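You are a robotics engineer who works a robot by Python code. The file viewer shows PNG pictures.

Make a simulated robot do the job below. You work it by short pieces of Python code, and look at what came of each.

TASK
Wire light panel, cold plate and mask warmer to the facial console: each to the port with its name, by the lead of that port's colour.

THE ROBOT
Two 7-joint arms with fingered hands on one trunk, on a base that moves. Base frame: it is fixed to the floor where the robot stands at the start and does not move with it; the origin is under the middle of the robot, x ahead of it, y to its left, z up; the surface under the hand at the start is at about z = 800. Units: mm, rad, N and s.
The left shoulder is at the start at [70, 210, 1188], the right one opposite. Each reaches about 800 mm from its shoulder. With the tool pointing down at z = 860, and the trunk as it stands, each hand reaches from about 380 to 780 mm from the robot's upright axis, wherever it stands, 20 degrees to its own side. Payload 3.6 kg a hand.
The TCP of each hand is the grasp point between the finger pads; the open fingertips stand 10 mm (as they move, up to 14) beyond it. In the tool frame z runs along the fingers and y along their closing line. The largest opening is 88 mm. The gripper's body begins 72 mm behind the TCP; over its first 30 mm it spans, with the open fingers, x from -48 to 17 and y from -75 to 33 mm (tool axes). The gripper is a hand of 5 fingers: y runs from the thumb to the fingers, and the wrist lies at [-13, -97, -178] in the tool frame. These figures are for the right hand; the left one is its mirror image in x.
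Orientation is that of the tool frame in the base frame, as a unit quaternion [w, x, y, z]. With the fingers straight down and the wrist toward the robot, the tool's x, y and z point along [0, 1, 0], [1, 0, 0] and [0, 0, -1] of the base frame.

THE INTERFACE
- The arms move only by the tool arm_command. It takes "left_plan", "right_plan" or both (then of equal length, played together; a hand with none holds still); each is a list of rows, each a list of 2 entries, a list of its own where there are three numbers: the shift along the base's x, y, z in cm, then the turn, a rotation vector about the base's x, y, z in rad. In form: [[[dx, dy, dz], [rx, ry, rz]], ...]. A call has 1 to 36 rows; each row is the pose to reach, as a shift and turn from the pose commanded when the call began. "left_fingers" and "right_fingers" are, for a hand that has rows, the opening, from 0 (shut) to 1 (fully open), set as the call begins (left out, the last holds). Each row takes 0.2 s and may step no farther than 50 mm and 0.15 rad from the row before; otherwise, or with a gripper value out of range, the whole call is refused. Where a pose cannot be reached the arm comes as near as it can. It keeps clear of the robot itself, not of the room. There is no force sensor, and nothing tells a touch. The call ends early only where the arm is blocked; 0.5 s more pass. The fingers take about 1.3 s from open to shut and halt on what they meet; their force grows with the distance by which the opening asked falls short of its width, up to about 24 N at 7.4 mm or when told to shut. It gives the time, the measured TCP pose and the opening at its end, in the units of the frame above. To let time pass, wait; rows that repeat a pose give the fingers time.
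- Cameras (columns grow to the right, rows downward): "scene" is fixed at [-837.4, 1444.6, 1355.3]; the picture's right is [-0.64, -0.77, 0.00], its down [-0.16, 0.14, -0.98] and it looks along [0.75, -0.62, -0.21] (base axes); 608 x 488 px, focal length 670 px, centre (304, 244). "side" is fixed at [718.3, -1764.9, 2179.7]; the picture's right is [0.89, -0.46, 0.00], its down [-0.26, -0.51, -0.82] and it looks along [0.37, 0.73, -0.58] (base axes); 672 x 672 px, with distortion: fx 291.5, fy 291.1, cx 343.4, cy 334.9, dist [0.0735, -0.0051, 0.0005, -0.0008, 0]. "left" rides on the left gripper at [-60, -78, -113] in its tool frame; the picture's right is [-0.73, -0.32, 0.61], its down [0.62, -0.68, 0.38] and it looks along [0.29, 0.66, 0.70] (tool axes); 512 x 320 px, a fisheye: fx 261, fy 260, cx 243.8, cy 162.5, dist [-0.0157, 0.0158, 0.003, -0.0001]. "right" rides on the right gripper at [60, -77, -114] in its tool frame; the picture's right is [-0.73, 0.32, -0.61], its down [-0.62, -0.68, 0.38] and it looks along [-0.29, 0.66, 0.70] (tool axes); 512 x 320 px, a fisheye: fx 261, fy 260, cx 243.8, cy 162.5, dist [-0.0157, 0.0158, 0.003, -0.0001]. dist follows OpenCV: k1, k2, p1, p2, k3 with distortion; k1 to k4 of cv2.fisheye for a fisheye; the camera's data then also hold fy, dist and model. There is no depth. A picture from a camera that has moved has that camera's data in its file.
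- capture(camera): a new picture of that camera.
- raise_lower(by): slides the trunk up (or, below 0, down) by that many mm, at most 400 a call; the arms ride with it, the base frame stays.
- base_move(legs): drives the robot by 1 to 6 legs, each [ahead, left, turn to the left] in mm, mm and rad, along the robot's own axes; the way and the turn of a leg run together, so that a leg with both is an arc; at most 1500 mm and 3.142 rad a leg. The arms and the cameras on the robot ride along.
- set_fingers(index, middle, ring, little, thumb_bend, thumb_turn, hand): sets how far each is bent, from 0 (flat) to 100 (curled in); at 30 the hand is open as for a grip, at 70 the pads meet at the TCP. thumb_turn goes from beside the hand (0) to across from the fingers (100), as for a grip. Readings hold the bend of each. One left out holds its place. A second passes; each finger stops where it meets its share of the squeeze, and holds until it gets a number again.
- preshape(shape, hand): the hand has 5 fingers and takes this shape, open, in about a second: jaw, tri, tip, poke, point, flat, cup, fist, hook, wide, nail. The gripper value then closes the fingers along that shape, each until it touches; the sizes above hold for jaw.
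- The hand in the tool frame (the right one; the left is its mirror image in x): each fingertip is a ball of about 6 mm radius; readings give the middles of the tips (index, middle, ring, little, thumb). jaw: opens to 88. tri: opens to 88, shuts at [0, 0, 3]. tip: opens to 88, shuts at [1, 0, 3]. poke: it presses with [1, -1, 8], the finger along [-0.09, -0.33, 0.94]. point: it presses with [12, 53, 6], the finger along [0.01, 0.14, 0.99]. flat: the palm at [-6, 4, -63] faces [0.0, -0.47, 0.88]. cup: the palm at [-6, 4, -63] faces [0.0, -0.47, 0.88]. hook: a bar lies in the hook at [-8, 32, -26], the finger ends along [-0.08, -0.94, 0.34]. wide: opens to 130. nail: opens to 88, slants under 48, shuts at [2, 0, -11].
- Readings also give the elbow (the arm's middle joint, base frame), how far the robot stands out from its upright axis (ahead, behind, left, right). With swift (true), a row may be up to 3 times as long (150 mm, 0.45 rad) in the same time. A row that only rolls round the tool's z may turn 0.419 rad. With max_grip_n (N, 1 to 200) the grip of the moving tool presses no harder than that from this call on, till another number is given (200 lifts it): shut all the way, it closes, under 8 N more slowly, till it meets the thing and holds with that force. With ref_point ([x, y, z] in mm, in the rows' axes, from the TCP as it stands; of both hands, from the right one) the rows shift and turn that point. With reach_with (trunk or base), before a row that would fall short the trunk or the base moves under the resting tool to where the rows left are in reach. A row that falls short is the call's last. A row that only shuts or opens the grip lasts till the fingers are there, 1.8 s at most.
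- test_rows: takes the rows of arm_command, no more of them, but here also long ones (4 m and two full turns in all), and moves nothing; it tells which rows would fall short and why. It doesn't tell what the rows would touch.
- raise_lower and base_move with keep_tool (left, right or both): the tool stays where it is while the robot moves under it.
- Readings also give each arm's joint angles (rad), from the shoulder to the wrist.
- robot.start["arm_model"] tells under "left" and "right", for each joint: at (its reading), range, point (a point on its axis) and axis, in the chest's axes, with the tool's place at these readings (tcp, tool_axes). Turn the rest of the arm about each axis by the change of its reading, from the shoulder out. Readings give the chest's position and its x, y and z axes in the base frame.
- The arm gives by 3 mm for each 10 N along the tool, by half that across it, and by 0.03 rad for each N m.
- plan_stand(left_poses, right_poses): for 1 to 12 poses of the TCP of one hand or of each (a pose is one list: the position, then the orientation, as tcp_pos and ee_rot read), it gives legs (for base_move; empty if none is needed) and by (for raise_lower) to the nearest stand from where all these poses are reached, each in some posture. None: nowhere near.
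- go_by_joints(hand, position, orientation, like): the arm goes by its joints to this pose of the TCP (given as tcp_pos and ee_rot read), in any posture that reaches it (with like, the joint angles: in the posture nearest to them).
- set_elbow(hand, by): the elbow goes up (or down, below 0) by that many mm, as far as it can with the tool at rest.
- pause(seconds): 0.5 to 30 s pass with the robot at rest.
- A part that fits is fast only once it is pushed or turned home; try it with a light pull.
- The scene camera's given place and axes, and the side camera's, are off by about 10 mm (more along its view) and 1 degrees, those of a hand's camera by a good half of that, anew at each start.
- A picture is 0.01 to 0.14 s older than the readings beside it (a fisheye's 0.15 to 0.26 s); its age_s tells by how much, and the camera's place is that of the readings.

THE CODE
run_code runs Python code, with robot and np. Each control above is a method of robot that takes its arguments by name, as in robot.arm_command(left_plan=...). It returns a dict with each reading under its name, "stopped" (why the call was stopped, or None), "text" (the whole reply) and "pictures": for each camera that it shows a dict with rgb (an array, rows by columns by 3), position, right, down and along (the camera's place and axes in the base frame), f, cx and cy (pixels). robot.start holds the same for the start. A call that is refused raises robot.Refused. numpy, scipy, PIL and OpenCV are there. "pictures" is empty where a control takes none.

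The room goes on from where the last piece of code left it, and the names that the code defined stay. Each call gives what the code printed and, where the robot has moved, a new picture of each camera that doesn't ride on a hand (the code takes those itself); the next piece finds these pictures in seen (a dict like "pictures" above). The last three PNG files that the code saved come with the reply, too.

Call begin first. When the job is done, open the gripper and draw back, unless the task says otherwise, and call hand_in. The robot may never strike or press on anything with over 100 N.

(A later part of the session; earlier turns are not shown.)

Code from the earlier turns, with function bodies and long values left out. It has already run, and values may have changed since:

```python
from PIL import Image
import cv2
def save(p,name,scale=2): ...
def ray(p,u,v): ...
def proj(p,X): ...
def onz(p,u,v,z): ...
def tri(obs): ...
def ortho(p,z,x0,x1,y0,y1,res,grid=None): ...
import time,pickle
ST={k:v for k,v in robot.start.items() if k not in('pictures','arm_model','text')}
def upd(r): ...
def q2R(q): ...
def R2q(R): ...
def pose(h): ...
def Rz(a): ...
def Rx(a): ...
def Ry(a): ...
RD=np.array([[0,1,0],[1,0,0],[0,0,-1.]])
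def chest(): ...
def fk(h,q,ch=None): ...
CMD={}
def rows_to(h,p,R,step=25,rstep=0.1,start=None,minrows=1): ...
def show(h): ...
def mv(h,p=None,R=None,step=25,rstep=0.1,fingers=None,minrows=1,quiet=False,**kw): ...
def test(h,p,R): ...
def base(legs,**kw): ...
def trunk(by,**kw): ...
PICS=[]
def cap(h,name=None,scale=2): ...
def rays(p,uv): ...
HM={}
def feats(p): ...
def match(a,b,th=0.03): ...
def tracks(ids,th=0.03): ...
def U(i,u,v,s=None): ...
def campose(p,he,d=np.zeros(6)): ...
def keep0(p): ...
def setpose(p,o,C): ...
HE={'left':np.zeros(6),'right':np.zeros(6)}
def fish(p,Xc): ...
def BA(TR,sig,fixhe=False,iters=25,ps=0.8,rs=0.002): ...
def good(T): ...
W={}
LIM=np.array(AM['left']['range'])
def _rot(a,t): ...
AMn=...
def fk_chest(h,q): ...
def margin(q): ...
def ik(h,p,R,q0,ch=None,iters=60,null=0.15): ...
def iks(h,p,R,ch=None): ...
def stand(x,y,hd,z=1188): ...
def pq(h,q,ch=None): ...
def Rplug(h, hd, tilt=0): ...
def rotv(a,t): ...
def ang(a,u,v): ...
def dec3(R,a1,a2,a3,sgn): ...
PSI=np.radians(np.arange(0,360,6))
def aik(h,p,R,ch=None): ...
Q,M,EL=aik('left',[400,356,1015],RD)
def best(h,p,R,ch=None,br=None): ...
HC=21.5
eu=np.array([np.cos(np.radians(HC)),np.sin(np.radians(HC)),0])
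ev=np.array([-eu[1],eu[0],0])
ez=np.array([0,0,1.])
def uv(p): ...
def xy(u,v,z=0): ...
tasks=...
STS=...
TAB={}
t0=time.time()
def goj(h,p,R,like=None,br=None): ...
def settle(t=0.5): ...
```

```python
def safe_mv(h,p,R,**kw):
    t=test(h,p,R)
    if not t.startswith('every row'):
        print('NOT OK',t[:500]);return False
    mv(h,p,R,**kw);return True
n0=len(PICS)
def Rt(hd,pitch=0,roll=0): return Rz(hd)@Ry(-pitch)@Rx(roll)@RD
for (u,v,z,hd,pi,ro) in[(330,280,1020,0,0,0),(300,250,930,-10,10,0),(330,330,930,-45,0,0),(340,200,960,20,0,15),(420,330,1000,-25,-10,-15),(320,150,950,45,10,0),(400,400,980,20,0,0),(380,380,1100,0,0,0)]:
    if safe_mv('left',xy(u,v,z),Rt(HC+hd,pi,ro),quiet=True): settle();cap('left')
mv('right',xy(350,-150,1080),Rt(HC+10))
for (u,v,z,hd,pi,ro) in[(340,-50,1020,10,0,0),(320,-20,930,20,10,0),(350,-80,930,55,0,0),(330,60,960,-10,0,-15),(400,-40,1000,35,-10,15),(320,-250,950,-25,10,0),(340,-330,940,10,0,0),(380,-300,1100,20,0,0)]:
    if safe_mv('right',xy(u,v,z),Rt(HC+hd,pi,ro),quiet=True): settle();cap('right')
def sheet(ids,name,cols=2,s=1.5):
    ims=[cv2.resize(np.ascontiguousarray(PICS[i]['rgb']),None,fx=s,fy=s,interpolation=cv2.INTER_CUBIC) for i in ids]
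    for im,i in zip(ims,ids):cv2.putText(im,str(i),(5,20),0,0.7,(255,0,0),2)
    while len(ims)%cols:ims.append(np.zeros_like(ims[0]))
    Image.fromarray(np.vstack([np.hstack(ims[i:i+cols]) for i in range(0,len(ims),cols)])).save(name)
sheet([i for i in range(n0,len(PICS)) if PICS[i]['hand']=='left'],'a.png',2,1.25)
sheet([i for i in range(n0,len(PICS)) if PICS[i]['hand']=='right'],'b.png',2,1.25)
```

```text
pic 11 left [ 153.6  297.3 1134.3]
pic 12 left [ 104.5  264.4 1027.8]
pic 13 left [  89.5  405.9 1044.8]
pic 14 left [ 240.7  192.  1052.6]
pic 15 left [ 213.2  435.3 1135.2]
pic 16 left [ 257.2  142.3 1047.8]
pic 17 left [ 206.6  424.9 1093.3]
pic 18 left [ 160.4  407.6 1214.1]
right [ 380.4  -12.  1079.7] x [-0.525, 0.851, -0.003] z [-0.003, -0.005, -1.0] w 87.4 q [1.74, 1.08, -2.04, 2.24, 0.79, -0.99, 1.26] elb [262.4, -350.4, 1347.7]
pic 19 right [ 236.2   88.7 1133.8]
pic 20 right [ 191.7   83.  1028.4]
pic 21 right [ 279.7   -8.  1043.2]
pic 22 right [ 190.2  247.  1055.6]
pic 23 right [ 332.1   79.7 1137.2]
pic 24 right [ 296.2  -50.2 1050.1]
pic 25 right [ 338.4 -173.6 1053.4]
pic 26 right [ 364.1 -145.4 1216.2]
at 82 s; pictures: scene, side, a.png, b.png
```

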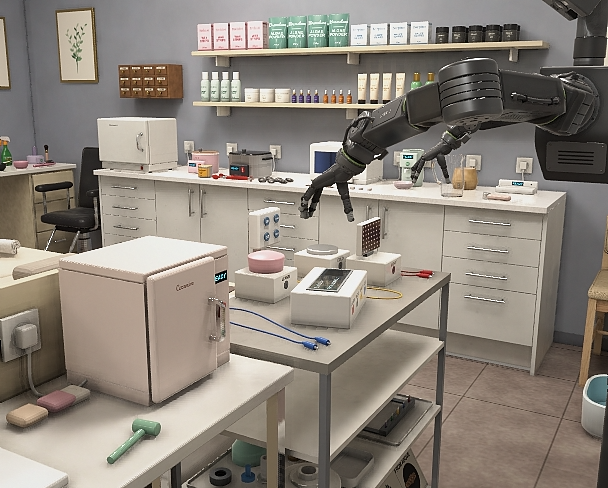

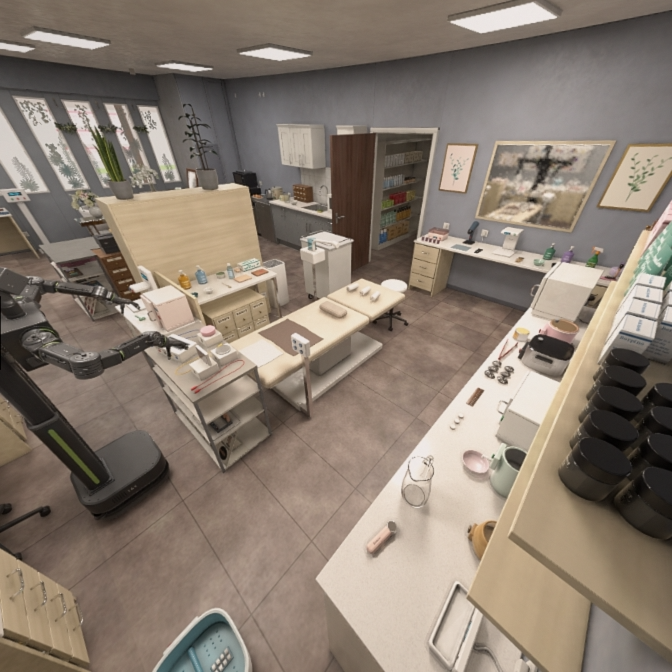

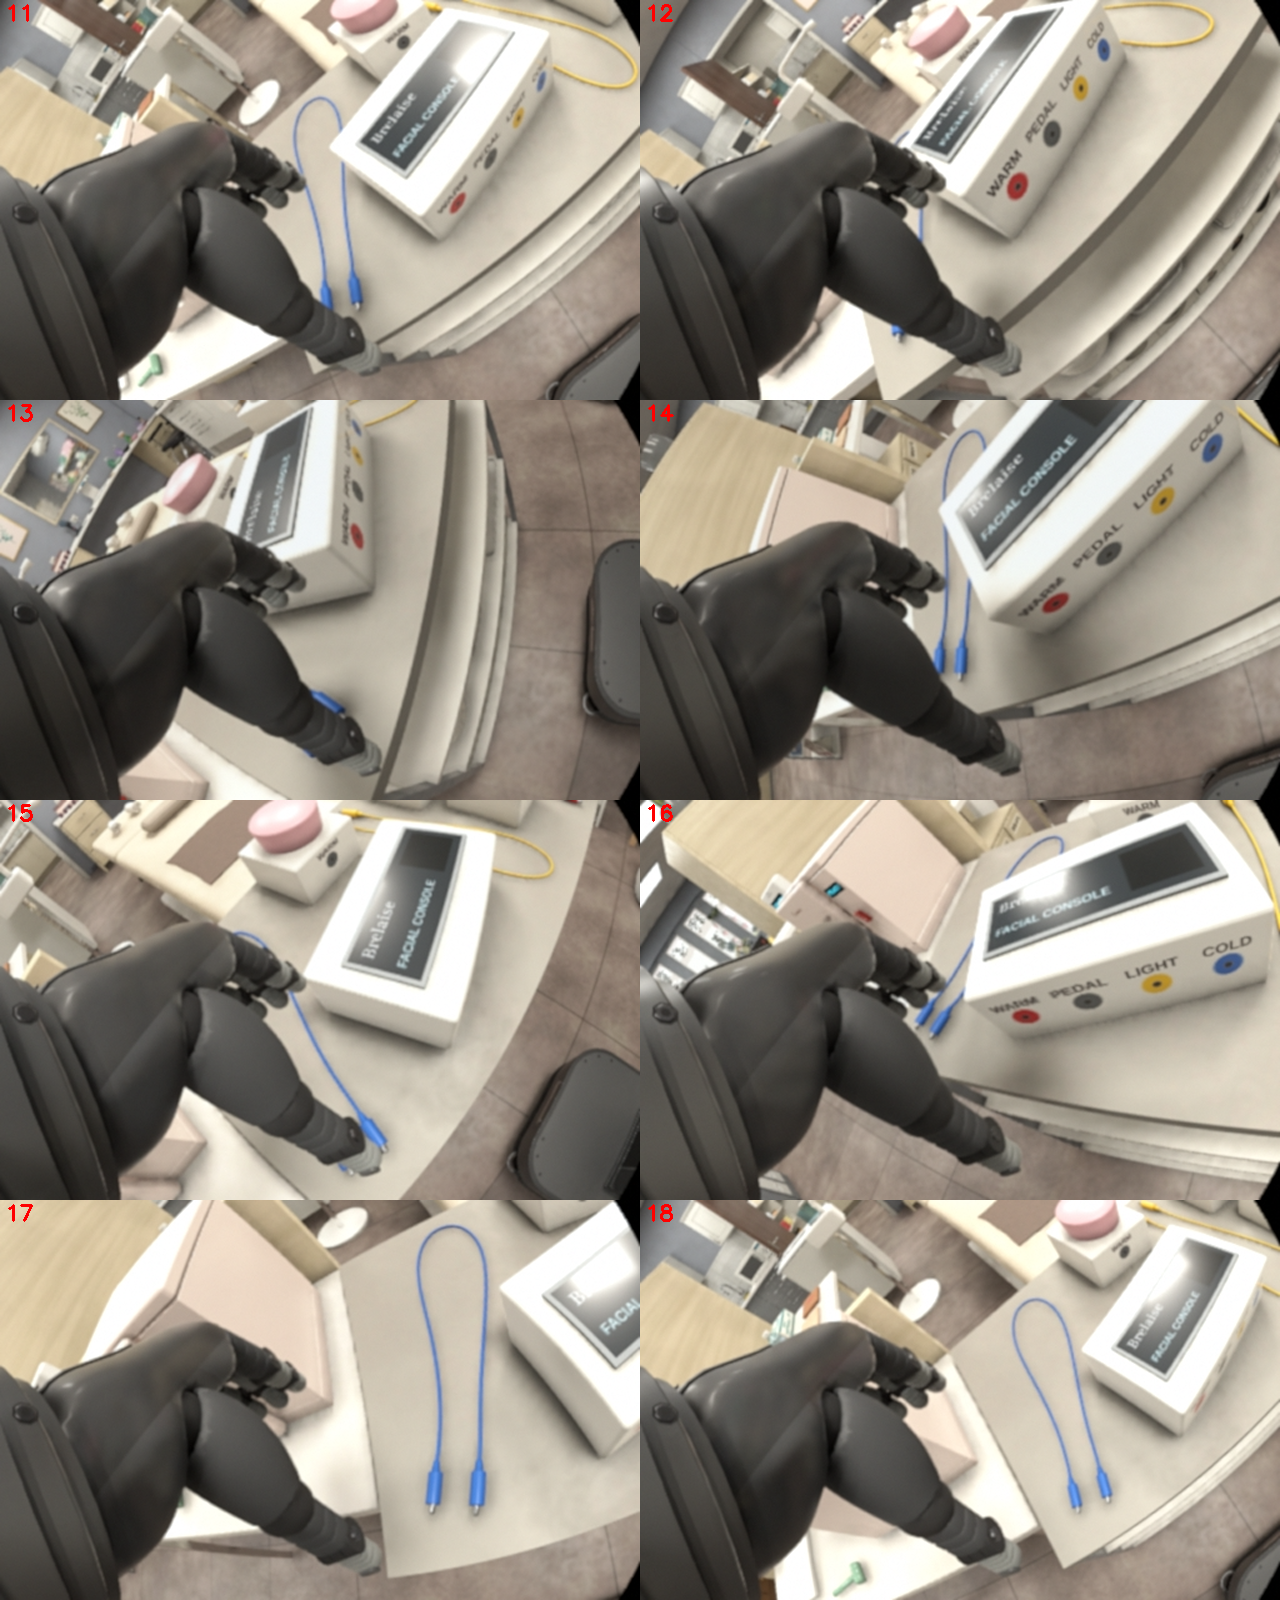

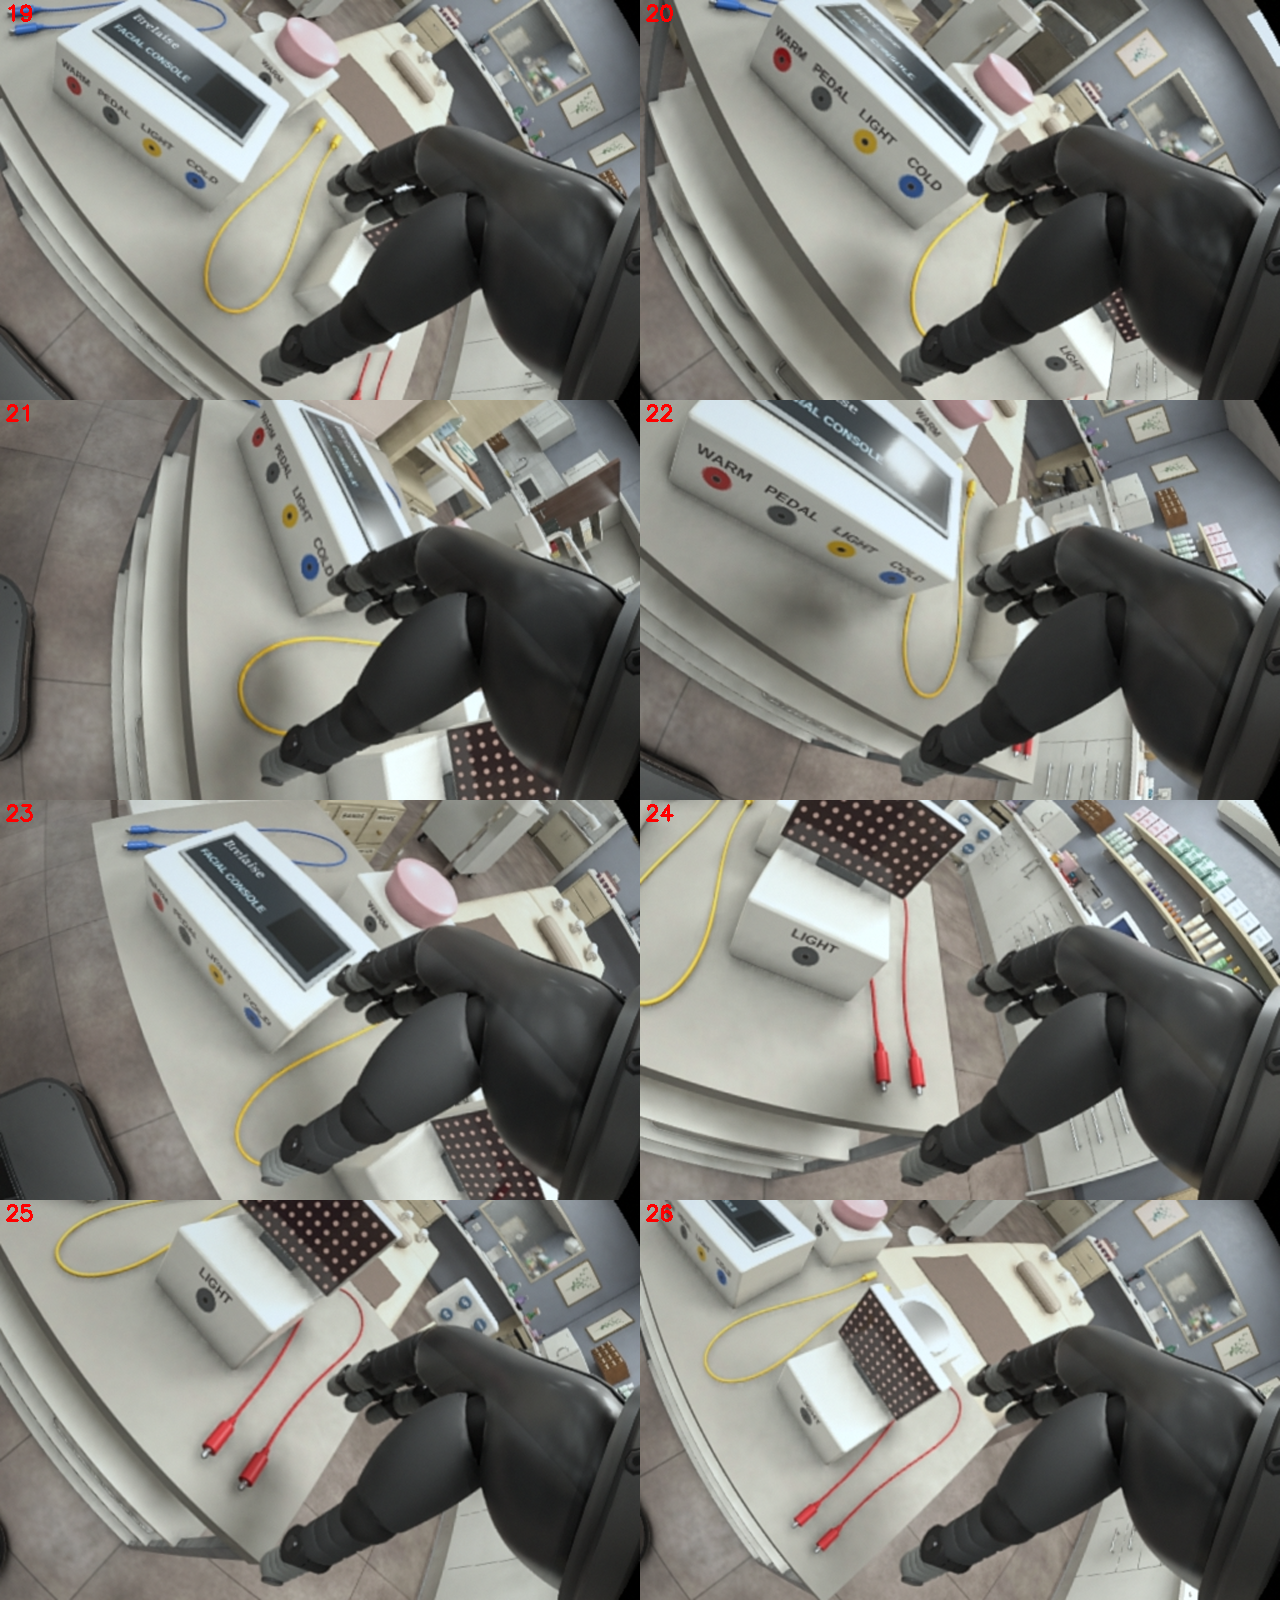

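```python
def hv(hd): return np.array([np.cos(np.radians(hd)),np.sin(np.radians(hd)),0])
def patch(p,O,a,b,ha,hb,res=0.25):
    A,B=np.meshgrid(np.arange(-ha,ha+1e-6,res),np.arange(-hb,hb+1e-6,res))
    P=O+A[...,None]*a+B[...,None]*b
    q=proj(p,P.reshape(-1,3)).reshape(A.shape+(2,)).astype(np.float32)
    return cv2.remap(np.ascontiguousarray(p['rgb']),q[...,0],q[...,1],cv2.INTER_CUBIC),q
def find_port(p,P,hd,rad=11.5,srch=10):
    n=hv(hd);a=np.cross(n,ez);res=0.25;hw=rad+4+srch
    im,q=patch(p,np.array(P),a,-ez,hw,hw,res)
    g=im.astype(np.float32).min(2)
    k=np.arange(-(rad+4),rad+4+1e-6,res);rr=np.hypot(*np.meshgrid(k,k))
    tp=(np.clip((rr-rad)/2+.5,0,1)).astype(np.float32);mk=((rr<rad+3)&(rr>rad-5)).astype(np.float32)
    tp=(tp-(tp*mk).sum()/mk.sum())*mk
    num=cv2.matchTemplate(g,tp,cv2.TM_CCORR);s1=cv2.matchTemplate(g,mk,cv2.TM_CCORR);s2=cv2.matchTemplate(g*g,mk,cv2.TM_CCORR)
    c=num/np.sqrt(np.maximum(s2-s1*s1/mk.sum(),1)*(tp*tp).sum())
    j,i=np.unravel_index(np.argmax(c),c.shape);di=i*res-srch;dj=j*res-srch
    Q=np.array(P)+a*di-ez*dj
    cv2.circle(im,(int(round((di+hw)/res)),int(round((dj+hw)/res))),int(rad/res),(0,255,0),1)
    return Q,proj(p,Q),float(c[j,i]),im
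for p in PICS[11:]:
    keep0(p);setpose(p,*campose(p,HE[p['hand']]))
HDG=dict(cRed=36.1,cGrey=36.1,cYel=36.1,cBlue=36.1,wPort=21.5,lPort=21.5,coPort=21.5)
OB={k:[] for k in HDG};ims=[]
for p in PICS[11:]:
    for k,hd in HDG.items():
        u,v=proj(p,W[k]);d=W[k]-p['position'];inc=d@hv(hd)/np.linalg.norm(d)
        if 12<u<500 and 12<v<308 and HM[p['hand']][int(v),int(u)] and inc>0.3:
            Q,q,c,im=find_port(p,W[k],hd)
            cv2.putText(im,'%d %.2f'%(p['id'],c),(3,18),0,0.6,(255,0,255),2);ims.append(cv2.resize(im,(130,130),interpolation=cv2.INTER_AREA))
            if c>0.85:OB[k].append((p['id'],q[0],q[1]))
while len(ims)%10:ims.append(ims[0]*0)
Image.fromarray(np.vstack([np.hstack(ims[i:i+10]) for i in range(0,len(ims),10)])).save('a.png')
T=good(tracks(list(range(11,27)),0.015));print(len(T))
OB={k:v for k,v in OB.items() if len(v)>1}
X,E,D=BA(list(OB.values())+T,[0.2]*len(OB)+[0.35]*len(T))
for k,x,e in zip(OB,X,E):W[k]=x;print(k,x,e)
for a,d in D.items():print(a,d)
```

```text
910
med err 0.15 L [-4.9  0.9  0.3 -7.1  0.6  0.6] [1.  0.8 0.9 1.4 1.3 1.3] R [-5.3  3.9  3.6  2.8 -1.8 -0.2] [1.  0.8 1.  1.4 1.4 1.2]
cRed [295.3 334.3 840.2] [0.1 0.1 0.1 0.3 0.2 0.1 0.  0.3 0.2]
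cGrey [329.4 287.2 839.9] [0.2 0.1 0.1 0.  0.1 0.1 0.1 0.2 0.1 0.1 0.1]
cYel [363.3 240.1 839.6] [0.  0.2 0.2 0.  0.  0.  0.1 0.2 0.1 0.1 0.1]
cBlue [397.2 192.8 839.7] [0.2 0.2 0.1 0.  0.1 0.1 0.2 0.1 0.  0.2]
wPort [569.3 326.9 840.3] [0.1 0.1 0.1 0.1 0.1]
lPort [493.9 -24.4 838.3] [0.2 0.1 0.1]
11 [ 0.2  0.6 -0.2  0.8 -1.3 -0.6]
12 [-0.7 -0.6 -0.8  1.9 -0.1  0.4]
13 [ 0.3  0.2 -0.1  1.1 -0.1  0.8]
14 [ 0.5  0.2  0.2 -0.4  0.4 -0.1]
15 [-0.9  0.5  0.1 -0.6 -0.1  0.7]
16 [ 0.2  0.2  0.8  0.1 -0.4 -0.5]
17 [-0.1 -1.   0.5 -1.3 -0.1  0.5]
18 [ 0.9  0.7 -0.4 -1.3  0.8 -0.4]
19 [ 0.6 -0.  -0.1  0.3 -0.4  0.2]
20 [ 0.4 -0.9 -0.1 -0.6  0.6 -0.7]
21 [-0.9  0.2  0.1  1.2  0.7  0.8]
22 [ 0.1 -0.6 -0.1 -1.2 -0.2 -1.7]
23 [-0.5  0.9  0.2 -0.3  0.4  2. ]
24 [ 0.2  0.4 -0.1  0.2  1.1 -0.9]
25 [-0.6 -0.1  0.5  1.1 -0.2  0.8]
26 [ 0.2 -0.7 -0.4  0.7 -0.9 -0.3]
at 82 s; pictures: a.png
```

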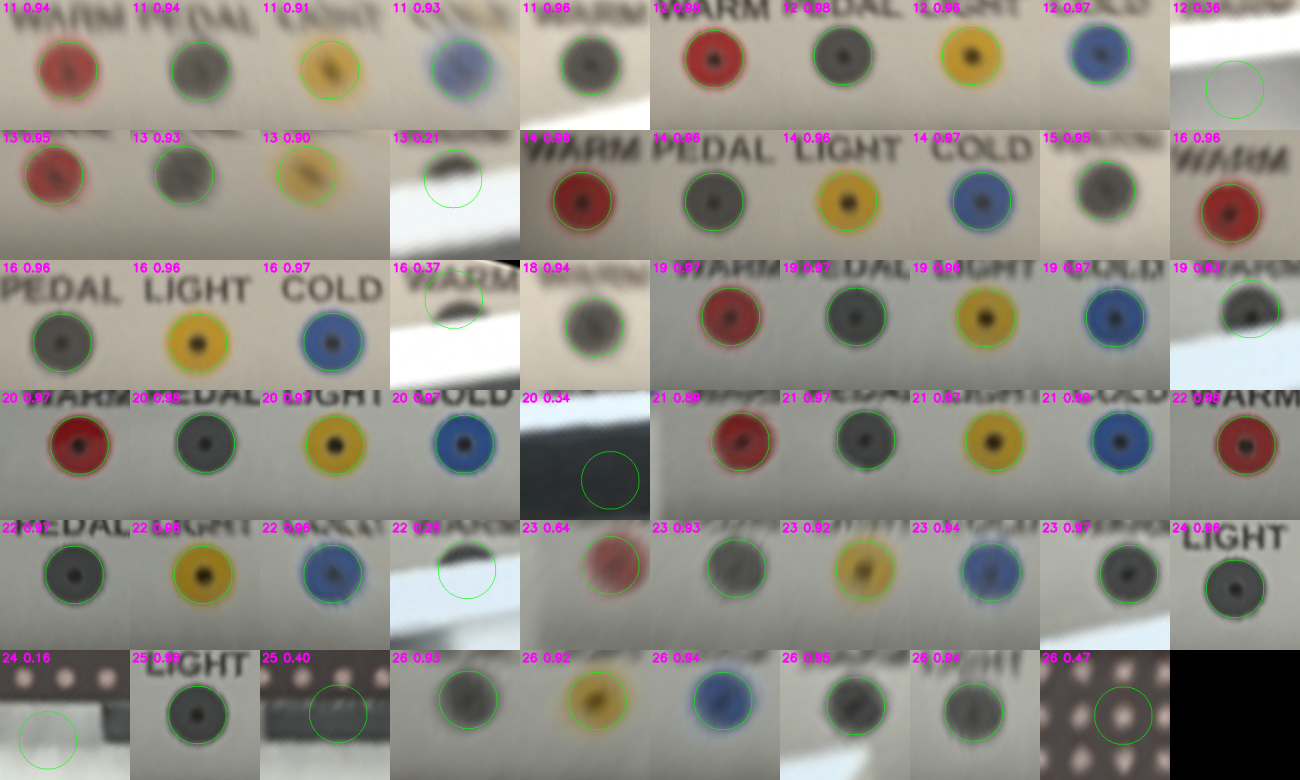

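```python
def cap(h,name=None,scale=2,quiet=False):
    p=robot.capture(camera=h)['pictures'][h]
    if h in('left','right'):
        p['tool']=pose(h);p['hand']=h;p['cmd']=CMD.get(h);keep0(p);setpose(p,*campose(p,HE[h]))
    p['base']=list(ST['robot x, y, heading']);p['st']=dict(ST)
    p['id']=len(PICS);PICS.append(p)
    if name:save(p,name,scale)
    if not quiet:print('pic',p['id'],h,p['position'])
    return p
def top(p,u0,v0,z,hu,hv_,res=0.2,grid=10):
    im,_=patch(p,xy(u0,v0,z),-ev,-eu,hv_,hu,res)
    if grid:
        ov=im.copy()
        for u in np.arange(np.ceil((u0-hu)/grid)*grid,u0+hu,grid):
            r=int(round((u0+hu-u)/res));cv2.line(ov,(0,r),(im.shape[1],r),(0,160,0),1);cv2.putText(im,'%d'%u,(2,r-2),0,0.4,(0,0,0),1);cv2.putText(ov,'%d'%u,(2,r-2),0,0.4,(0,0,0),1)
        for v in np.arange(np.ceil((v0-hv_)/grid)*grid,v0+hv_,grid):
            c=int(round((v0+hv_-v)/res));cv2.line(ov,(c,0),(c,im.shape[0]),(0,160,0),1);cv2.putText(im,'%d'%v,(c+2,12),0,0.4,(0,0,0),1);cv2.putText(ov,'%d'%v,(c+2,12),0,0.4,(0,0,0),1)
        im=cv2.addWeighted(im,.6,ov,.4,0)
    return im
Image.fromarray(np.vstack([np.hstack([top(PICS[i],390,-325,807,45,45) for i in(24,25,26)]),np.hstack([top(PICS[i],410,355,807,45,45) for i in(17,14,23)])])).save('a.png')
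for s in('tip','nail','tri'):
    r=upd(robot.preshape(shape=s,hand='right'));print(s,r['right_bend'],r['right_fingertips'],r['right_width'])
    mv('right',fingers=14/88,minrows=8,quiet=True);print('   ',ST['right_bend'],ST['right_fingertips'],ST['right_width'])
    settle();cap('right')
sheet([-3,-2,-1],'b.png',2,1.5)
```

```text
tip [31.0, 92.0, 91.0, 92.0, 33.0, 97.0] [[0.1, 48.1, 1.6], [-7.9, -1.9, -37.3], [-20.8, -6.5, -41.7], [-31.1, -6.3, -46.7], [-0.1, -49.6, 0.7]] 86.2
    [63.0, 93.0, 95.0, 96.0, 66.0, 100.0] [[1.5, 12.8, 2.9], [-6.2, -3.3, -40.1], [-21.1, -6.5, -47.1], [-29.4, -7.4, -52.2], [0.0, -13.0, 3.4]] 12.5
pic 27 right [ 362.9 -146.2 1208.1]
nail [32.0, 93.0, 95.0, 96.0, 33.0, 97.0] [[-0.9, 45.8, 2.3], [-6.2, -3.3, -40.1], [-21.1, -6.5, -47.1], [-29.4, -7.4, -52.2], [1.3, -49.6, 1.3]] 83.9
    [72.0, 93.0, 95.0, 96.0, 50.0, 100.0] [[2.1, 13.7, -11.5], [-7.0, -3.0, -38.8], [-20.9, -5.8, -45.5], [-29.7, -5.8, -51.9], [1.6, -14.5, -11.7]] 14.1
pic 28 right [ 362.9 -146.2 1208.1]
tri [30.0, 34.0, 95.0, 96.0, 37.0, 98.0] [[5.8, 49.5, 2.3], [-8.0, 45.8, 3.6], [-20.9, -5.8, -45.5], [-29.7, -5.8, -51.9], [1.7, -48.2, 1.8]] 79.4
    [63.0, 64.0, 95.0, 96.0, 64.0, 100.0] [[7.0, 13.4, 3.3], [-6.6, 13.0, 3.0], [-20.9, -5.8, -45.5], [-31.5, -7.2, -51.6], [0.1, -13.6, 2.8]] 14.0
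pic 29 right [ 362.9 -146.2 1208. ]
at 96 s; pictures: scene, side, a.png, b.png
```

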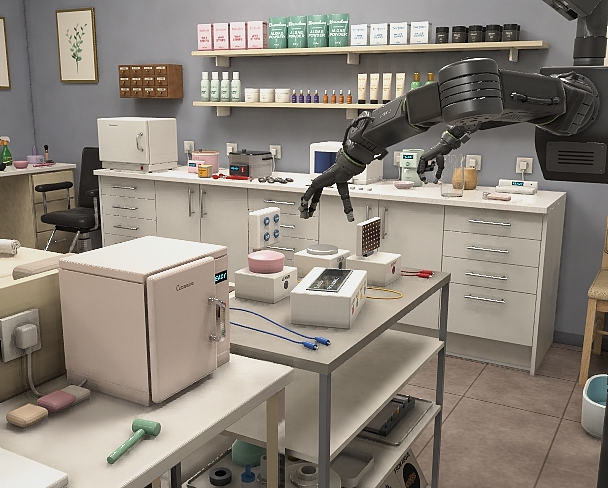

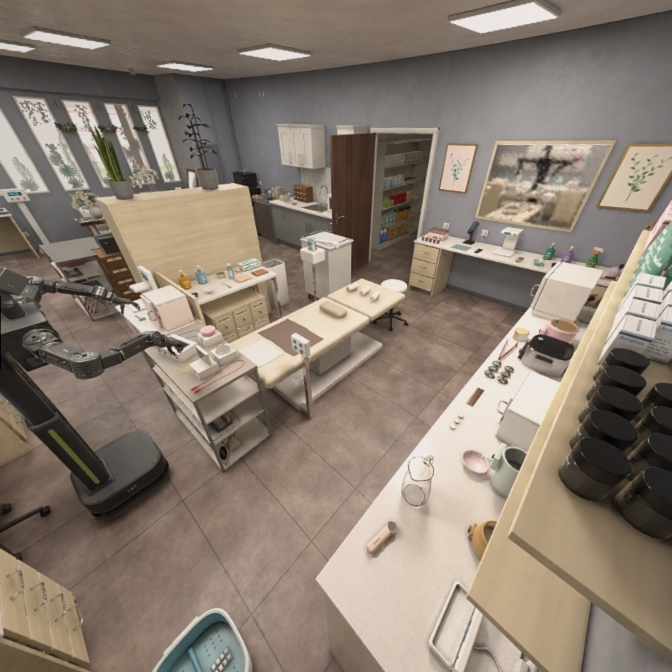

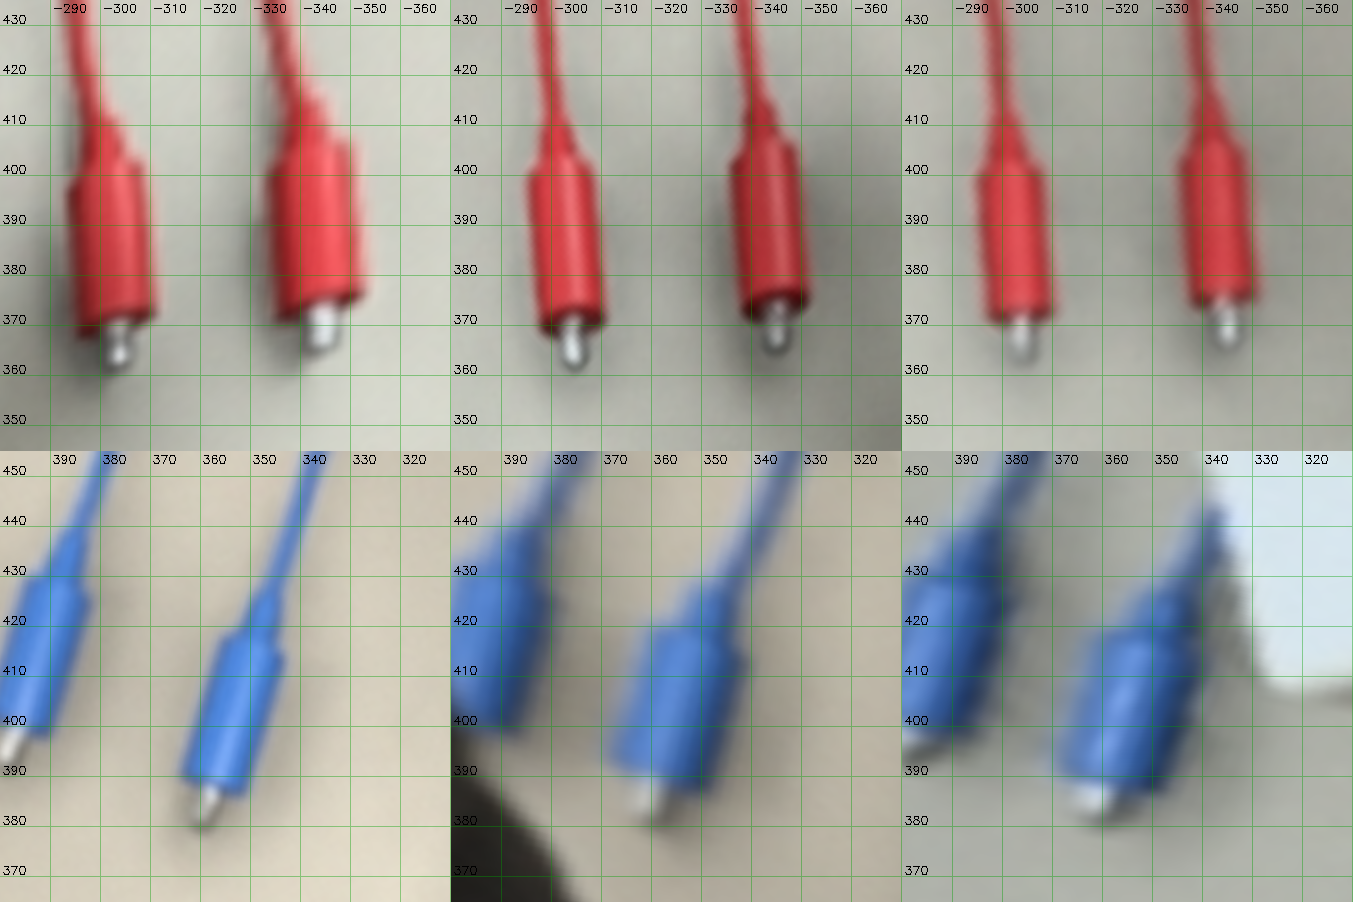

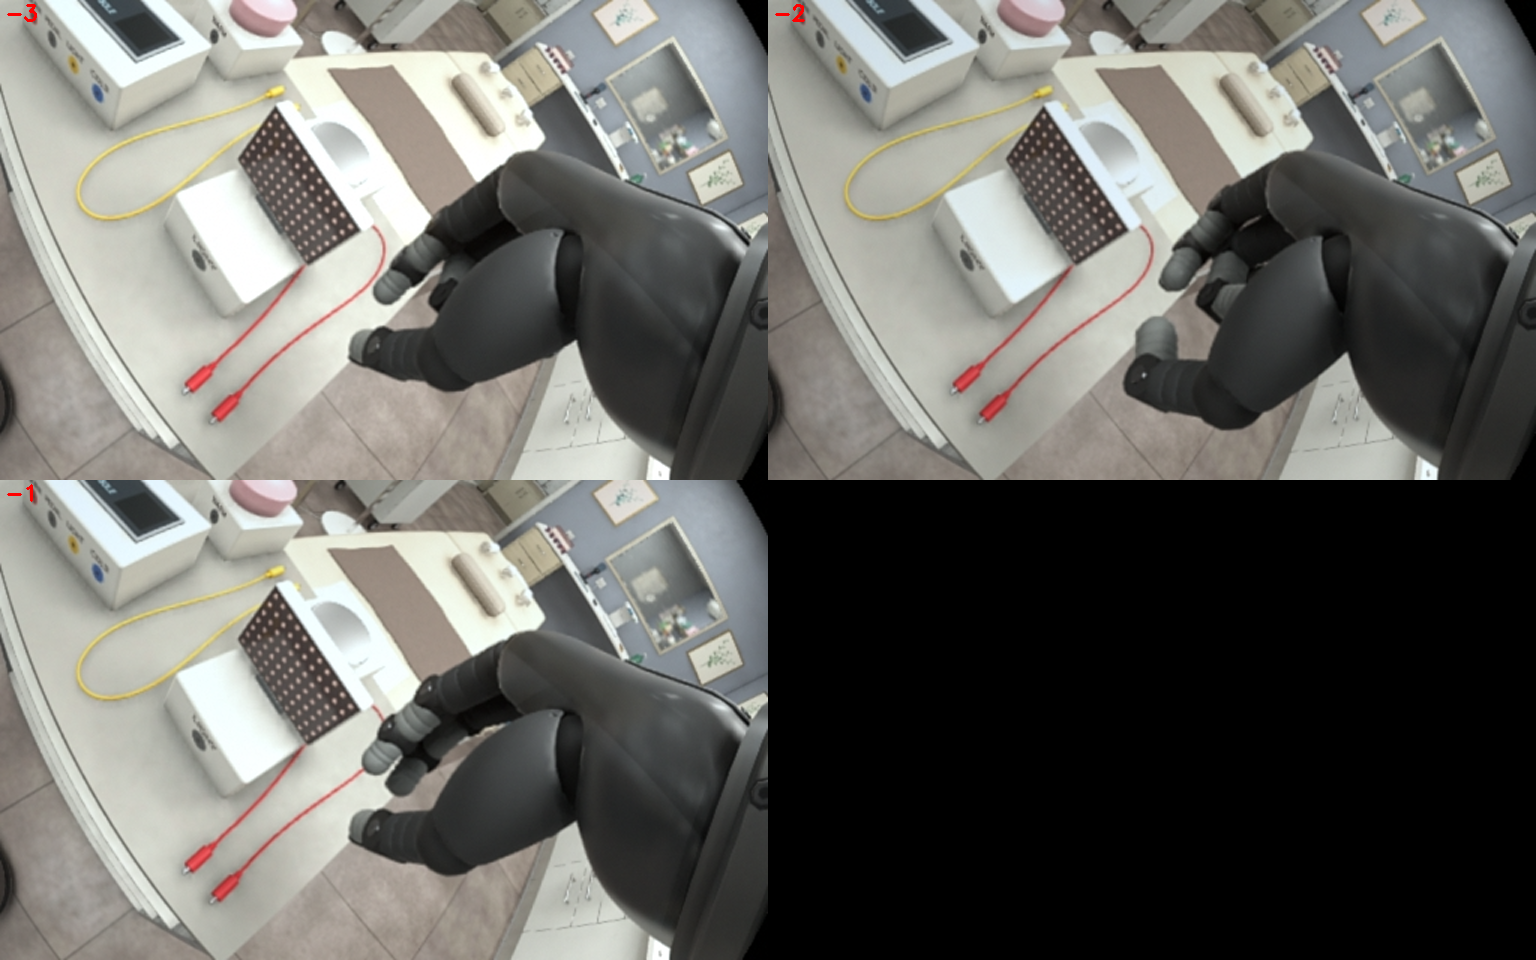

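```python
for p in PICS[:11]+PICS[27:30]:
    keep0(p);setpose(p,*campose(p,HE[p['hand']]))
Image.fromarray(np.hstack([top(PICS[i],600,20,872,250,300,0.8,50) for i in(15,23)])).save('a.png')
Image.fromarray(np.vstack([top(PICS[i],560,20,803,270,480,0.8,50) for i in(26,18)])).save('b.png')
Image.fromarray(np.hstack([top(PICS[i],50,50,z,400,400,1.6,50) for i,z in((13,150),(21,150),(15,150))])).save('c.png')
print(tri([(PICS[15],(321+.5)/1.25,(817-800+.5)/1.25),(PICS[23],(421+.5)/1.25,(884-800)/1.25)]))
```

```text
(array([578.4, 319.5, 923.6]), array([15.8, 15.8]))
at 96 s; pictures: a.png, b.png, c.png
```

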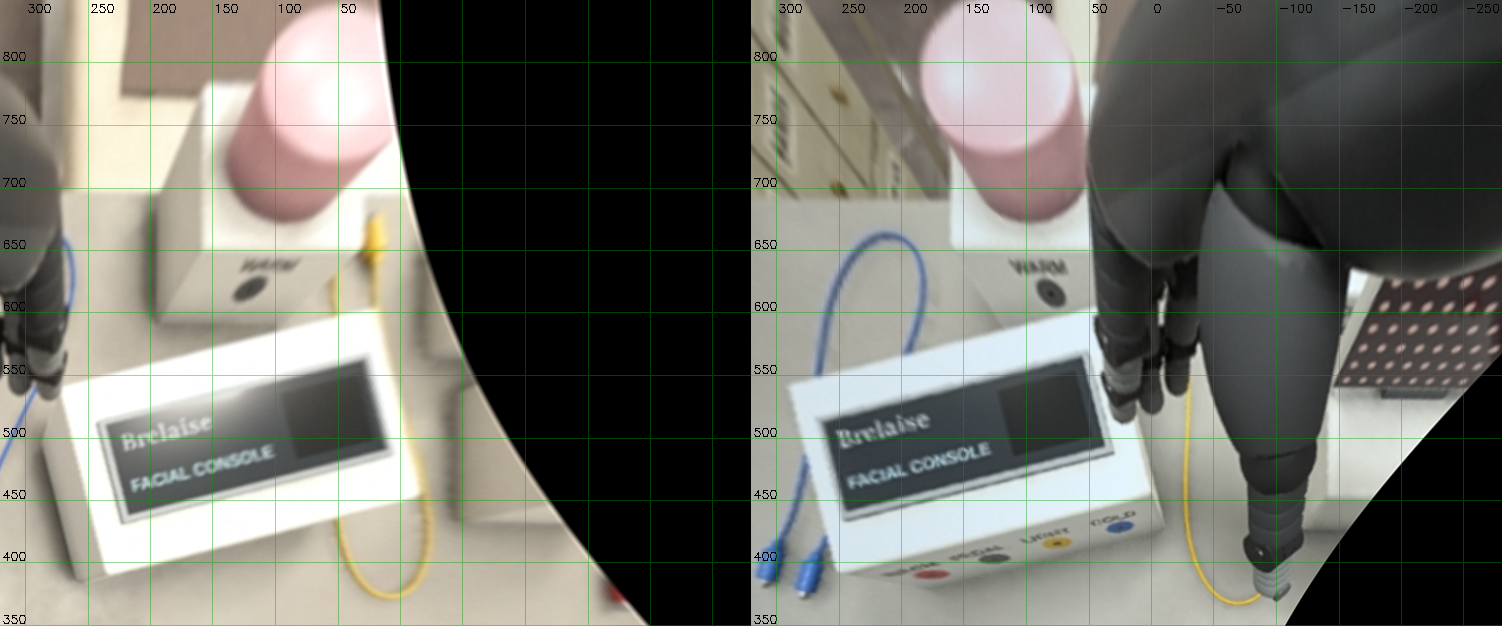

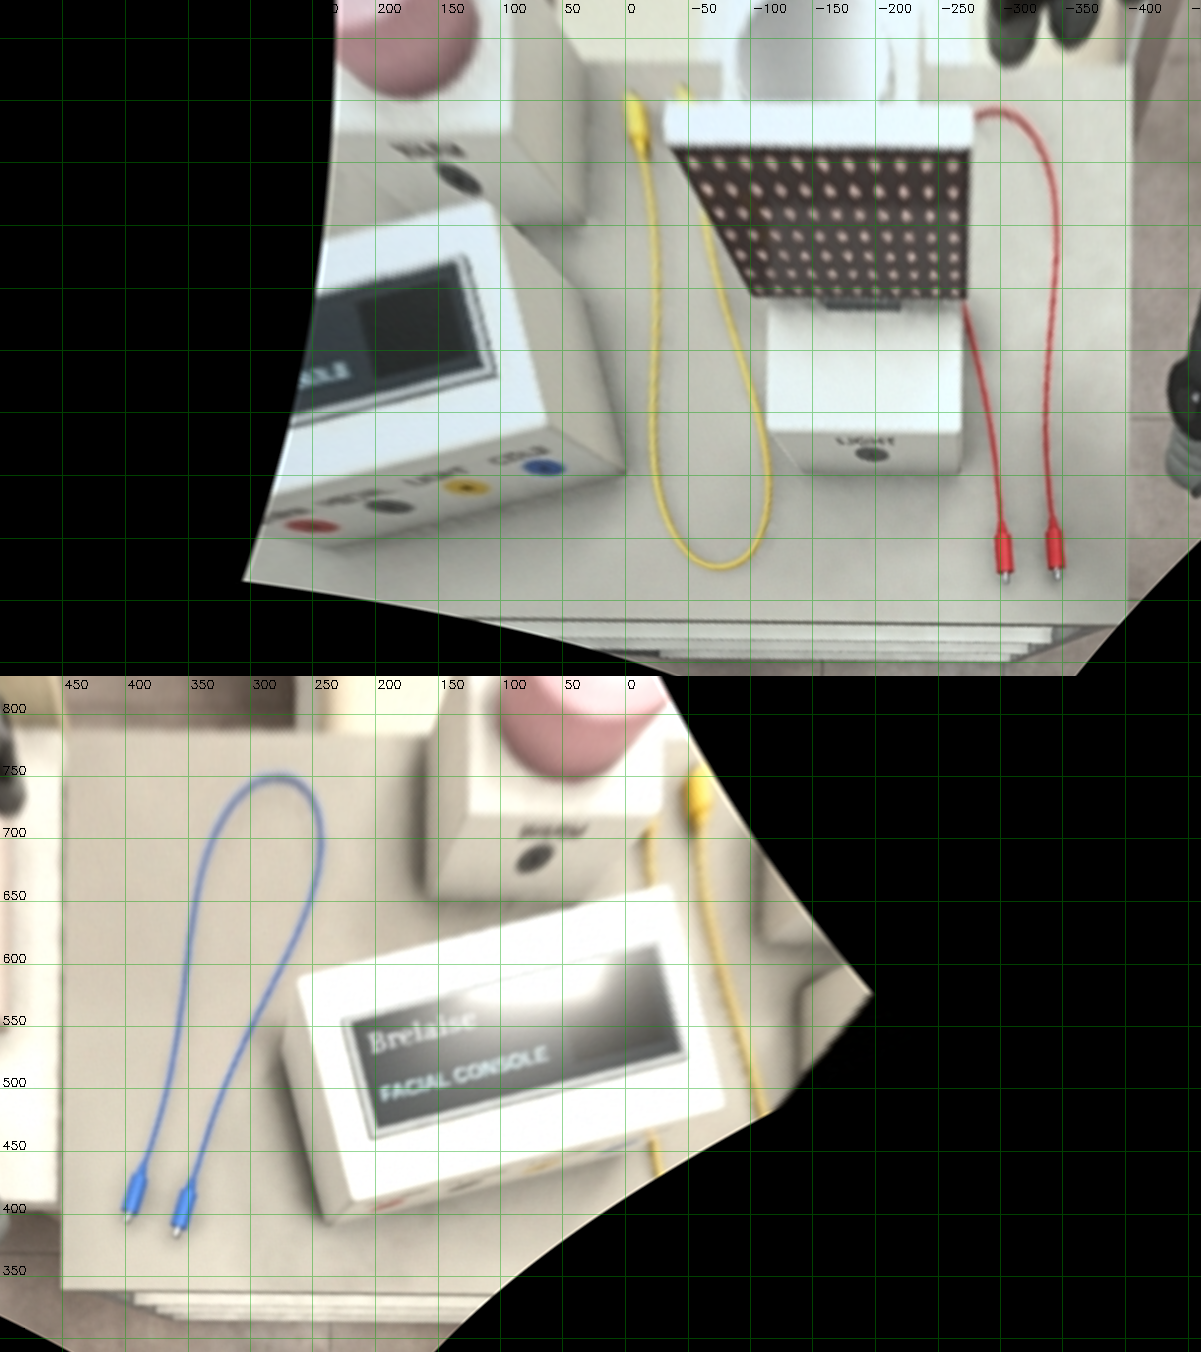

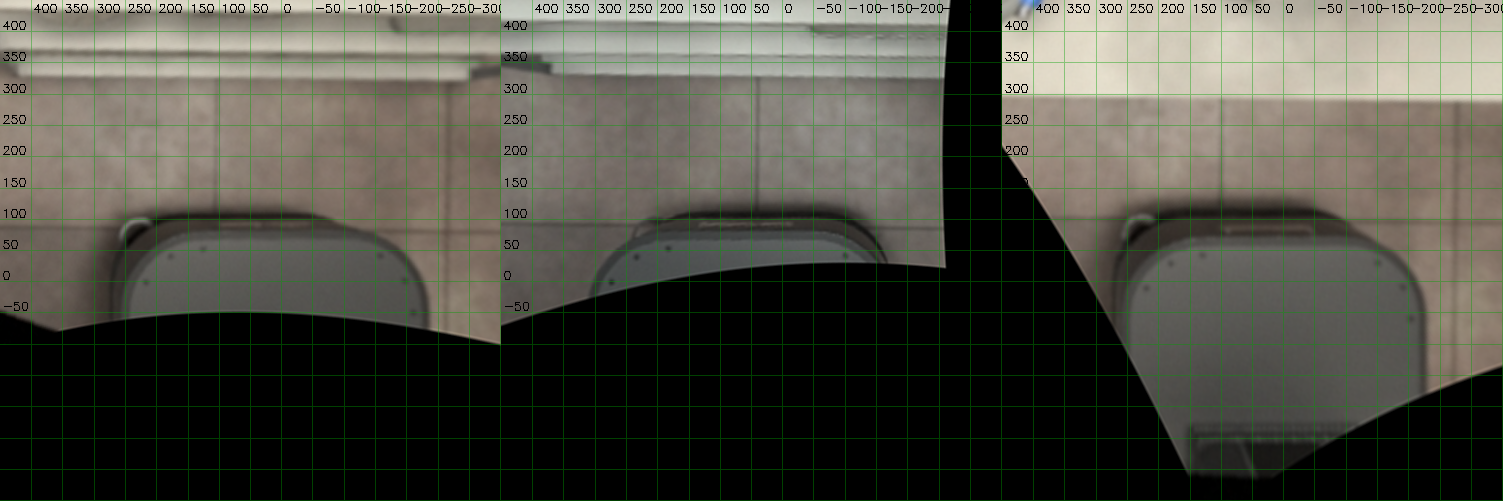

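```python
BOX={ # centre u,v, half u,v, top z, heading in cart frame
'table':[558,24,224,426,800,0],'console':[494,141,75,125,885,14.3],'warm':[715,96,65,65,872,0],'pot':[715,96,48,48,918,0],
'cold':[680,-173,65,65,886,0],'light':[515,-203,65,65,872,0],'panel':[537,-203,10,70,984,0],'cabinet':[680,700,220,190,1065,0],'ltable':[700,1000,300,540,800,0]}
def dist_env(P,skip=()):
    P=np.atleast_2d(P);Q=np.stack([P@eu,P@ev,P[:,2]],1);out={}
    for k,(cu,cv,hu,hw,zt,a) in BOX.items():
        if k in skip:continue
        L=(Q-[cu,cv,0])@Rz(a);d=np.stack([np.abs(L[:,0])-hu,np.abs(L[:,1])-hw,L[:,2]-zt],1)
        out[k]=np.linalg.norm(np.maximum(d,0),axis=1)+np.minimum(d.max(1),0)
    return out
def seg(a,b,r,n):return [tuple(np.array(a)+(np.array(b)-np.array(a))*t)+(r,) for t in np.linspace(0,1,n)]
def hand_sph(h,w=14):
    o=w/2+6
    S=seg((7,o,3),(9,o+17,-30),7,4)+seg((9,o+17,-30),(10,22,-75),10,4)+seg((-7,o,3),(-7,o+17,-30),7,4)+seg((0,-o,3),(0,-o-12,-30),7,4)+seg((0,-o-12,-35),(-2,-32,-75),15,4)
    S+=seg((-24,24,-30),(-24,-3,-40),10,3)+seg((-38,20,-35),(-36,-3,-45),10,3)+seg((-38,20,-35),(-38,18,-75),10,3)
    S+=seg((-15,-5,-85),(-15,-45,-110),33,3)+seg((-13,-55,-120),(-13,-97,-178),42,3)+[(60,-80,-120,24),(35,-75,-120,20)]
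    S=np.array(S,float)
    if h=='left':S[:,0]*=-1
    return S
def body(h,p,R,q=None,ch=None,w=14):
    S=hand_sph(h,w);P=p+S[:,:3]@R.T;r=S[:,3]
    if q is not None:
        pts=fk(h,q,ch)[2];A=np.array(seg(pts[5],pts[3],48,6)+seg(pts[3],pts[1],55,6))
        P=np.vstack([P,A[:,:3]]);r=np.concatenate([r,A[:,3]])
    return P,r
def clear(h,p,R,q=None,ch=None,w=14,skip=()):
    P,r=body(h,np.array(p,float),R,q,ch,w);d=dist_env(P,skip)
    return sorted([(round(float((v-r).min()),0),k,int(np.argmin(v-r))) for k,v in d.items()])[:3]
def chs(u,v,dh,z):return xy(u,v,z),Rz(HC+dh)
def search(items,us=(-100,-40,20,80),vs=range(-500,700,50),dhs=(-40,-20,0,20,40),zs=(1200,1290,1380),n=6,br=None):
    res=[]
    for u in us:
        for v in vs:
            for dh in dhs:
                if u>25 and dh!=0:continue
                for z in zs:
                    ms=[]
                    for h,p,R in items:
                        ms.append(round(float(best(h,p,R,chs(u,v,dh,z),br)[0]),2))
                        if ms[-1]<0:break
                    if min(ms)>0:res.append((min(ms),(u,v,dh,z),ms))
    res.sort(reverse=True)
    for r in res[:n]:print(r)
    return res
for h in('right','left'):
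    for v in(-52,-8):print(h,v,clear(h,xy(735,v,809),Rplug(h,25,8),w=30,skip=('table',)))
it=[('right',xy(735,-52,809),Rplug('right',25,8)),('right',xy(680,-52,1000),Rplug('right',25,8))]
_=search(it)
print();it2=[('right',W['cYel']-hv(35.8)*30,Rplug('right',35.8,8))]
_=search(it2);print();_=search(it+it2)
```

```text
right -52 [(3.0, 'pot', 35), (8.0, 'cold', 4), (20.0, 'warm', 32)]
right -8 [(-33.0, 'pot', 32), (-9.0, 'warm', 16), (52.0, 'cold', 4)]
left -52 [(-2.0, 'cold', 32), (35.0, 'warm', 4), (52.0, 'pot', 4)]
left -8 [(-9.0, 'warm', 4), (8.0, 'pot', 4), (17.0, 'cold', 32)]
(0.68, (20, 300, 40, 1200), [0.69, 0.68])
(0.67, (20, 350, 40, 1200), [0.67, 0.76])
(0.66, (20, 400, 40, 1200), [0.66, 0.76])
(0.57, (20, 250, 40, 1290), [0.69, 0.57])
(0.57, (20, 250, 40, 1200), [0.66, 0.57])
(0.55, (20, 300, 40, 1290), [0.55, 0.66])

(0.84, (-100, 650, 20, 1380), [0.84])
(0.8, (20, 650, 40, 1380), [0.8])
(0.77, (-100, 650, 40, 1380), [0.77])
(0.74, (-40, 650, 20, 1380), [0.74])
(0.72, (-100, 650, 20, 1290), [0.72])
(0.71, (20, 650, 40, 1200), [0.71])

(0.09, (20, -50, 40, 1200), [0.34, 0.12, 0.09])
(0.09, (-40, 250, 40, 1200), [0.49, 0.65, 0.09])
(0.08, (20, 0, 40, 1200), [0.36, 0.17, 0.08])
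(0.08, (20, -100, 40, 1200), [0.26, 0.09, 0.08])
(0.06, (80, 200, 0, 1200), [0.2, 0.06, 0.06])
(0.06, (20, 50, 40, 1200), [0.39, 0.23, 0.06])
at 96 s; pictures: none, as the robot has not moved
```

```python
def goto(u,v,dh,order='tr',**kw):
    x,y,th=ST['robot x, y, heading'];T_=xy(u,v);dth=np.radians(HC+dh)-th
    def leg(th):
        d=Rz(-np.degrees(th))@(T_-[x,y,0]);return [float(d[0]),float(d[1]),0.]
    legs=[leg(th),[0.,0.,float(dth)]] if order=='tr' else [[0.,0.,float(dth)],leg(th+dth)]
    legs=[l for l in legs if abs(l[0])+abs(l[1])>2 or abs(l[2])>0.01]
    r=base(legs,**kw);print(' at uv',uv(ST['robot x, y, heading'][:2]+[0])[:2],'dh',np.degrees(ST['robot x, y, heading'][2])-HC);return r
base([[70,0,0]])
goto(15,300,40)
trunk(-110,keep_tool='both')
settle();show('left');show('right');print(uv(pose('left')[0]),uv(pose('right')[0]))
cap('right','right.png',2.5)
```

```text
base None [-65.8, 24.6, 0.378]
base None [-99.1, 284.4, 1.103]
 at uv [ 12.  300.9] dh 41.6972448029298
trunk None [-96.1, 285.0, 1229.4]
left [-165.6  880.3 1101.5] x [-0.888, 0.46, 0.002] z [-0.002, 0.0, -1.0] w 87.6 q [2.16, 1.34, -2.06, 2.04, 1.29, -1.09, 0.76] elb [-474.9, 650.8, 1269.4]
right [ 439.5  571.2 1103.1] x [-0.992, 0.124, -0.006] z [0.006, -0.002, -1.0] w 14.0 q [1.89, 1.41, -1.75, 1.93, 1.54, -1.04, 0.19] elb [421.6, 178.0, 1247.7]
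[ 168.6  879.7 1101.5] [ 618.3  370.4 1103.1]
pic 30 right [ 369.5  498.1 1210.3]
at 105 s; pictures: scene, side, right.png
```

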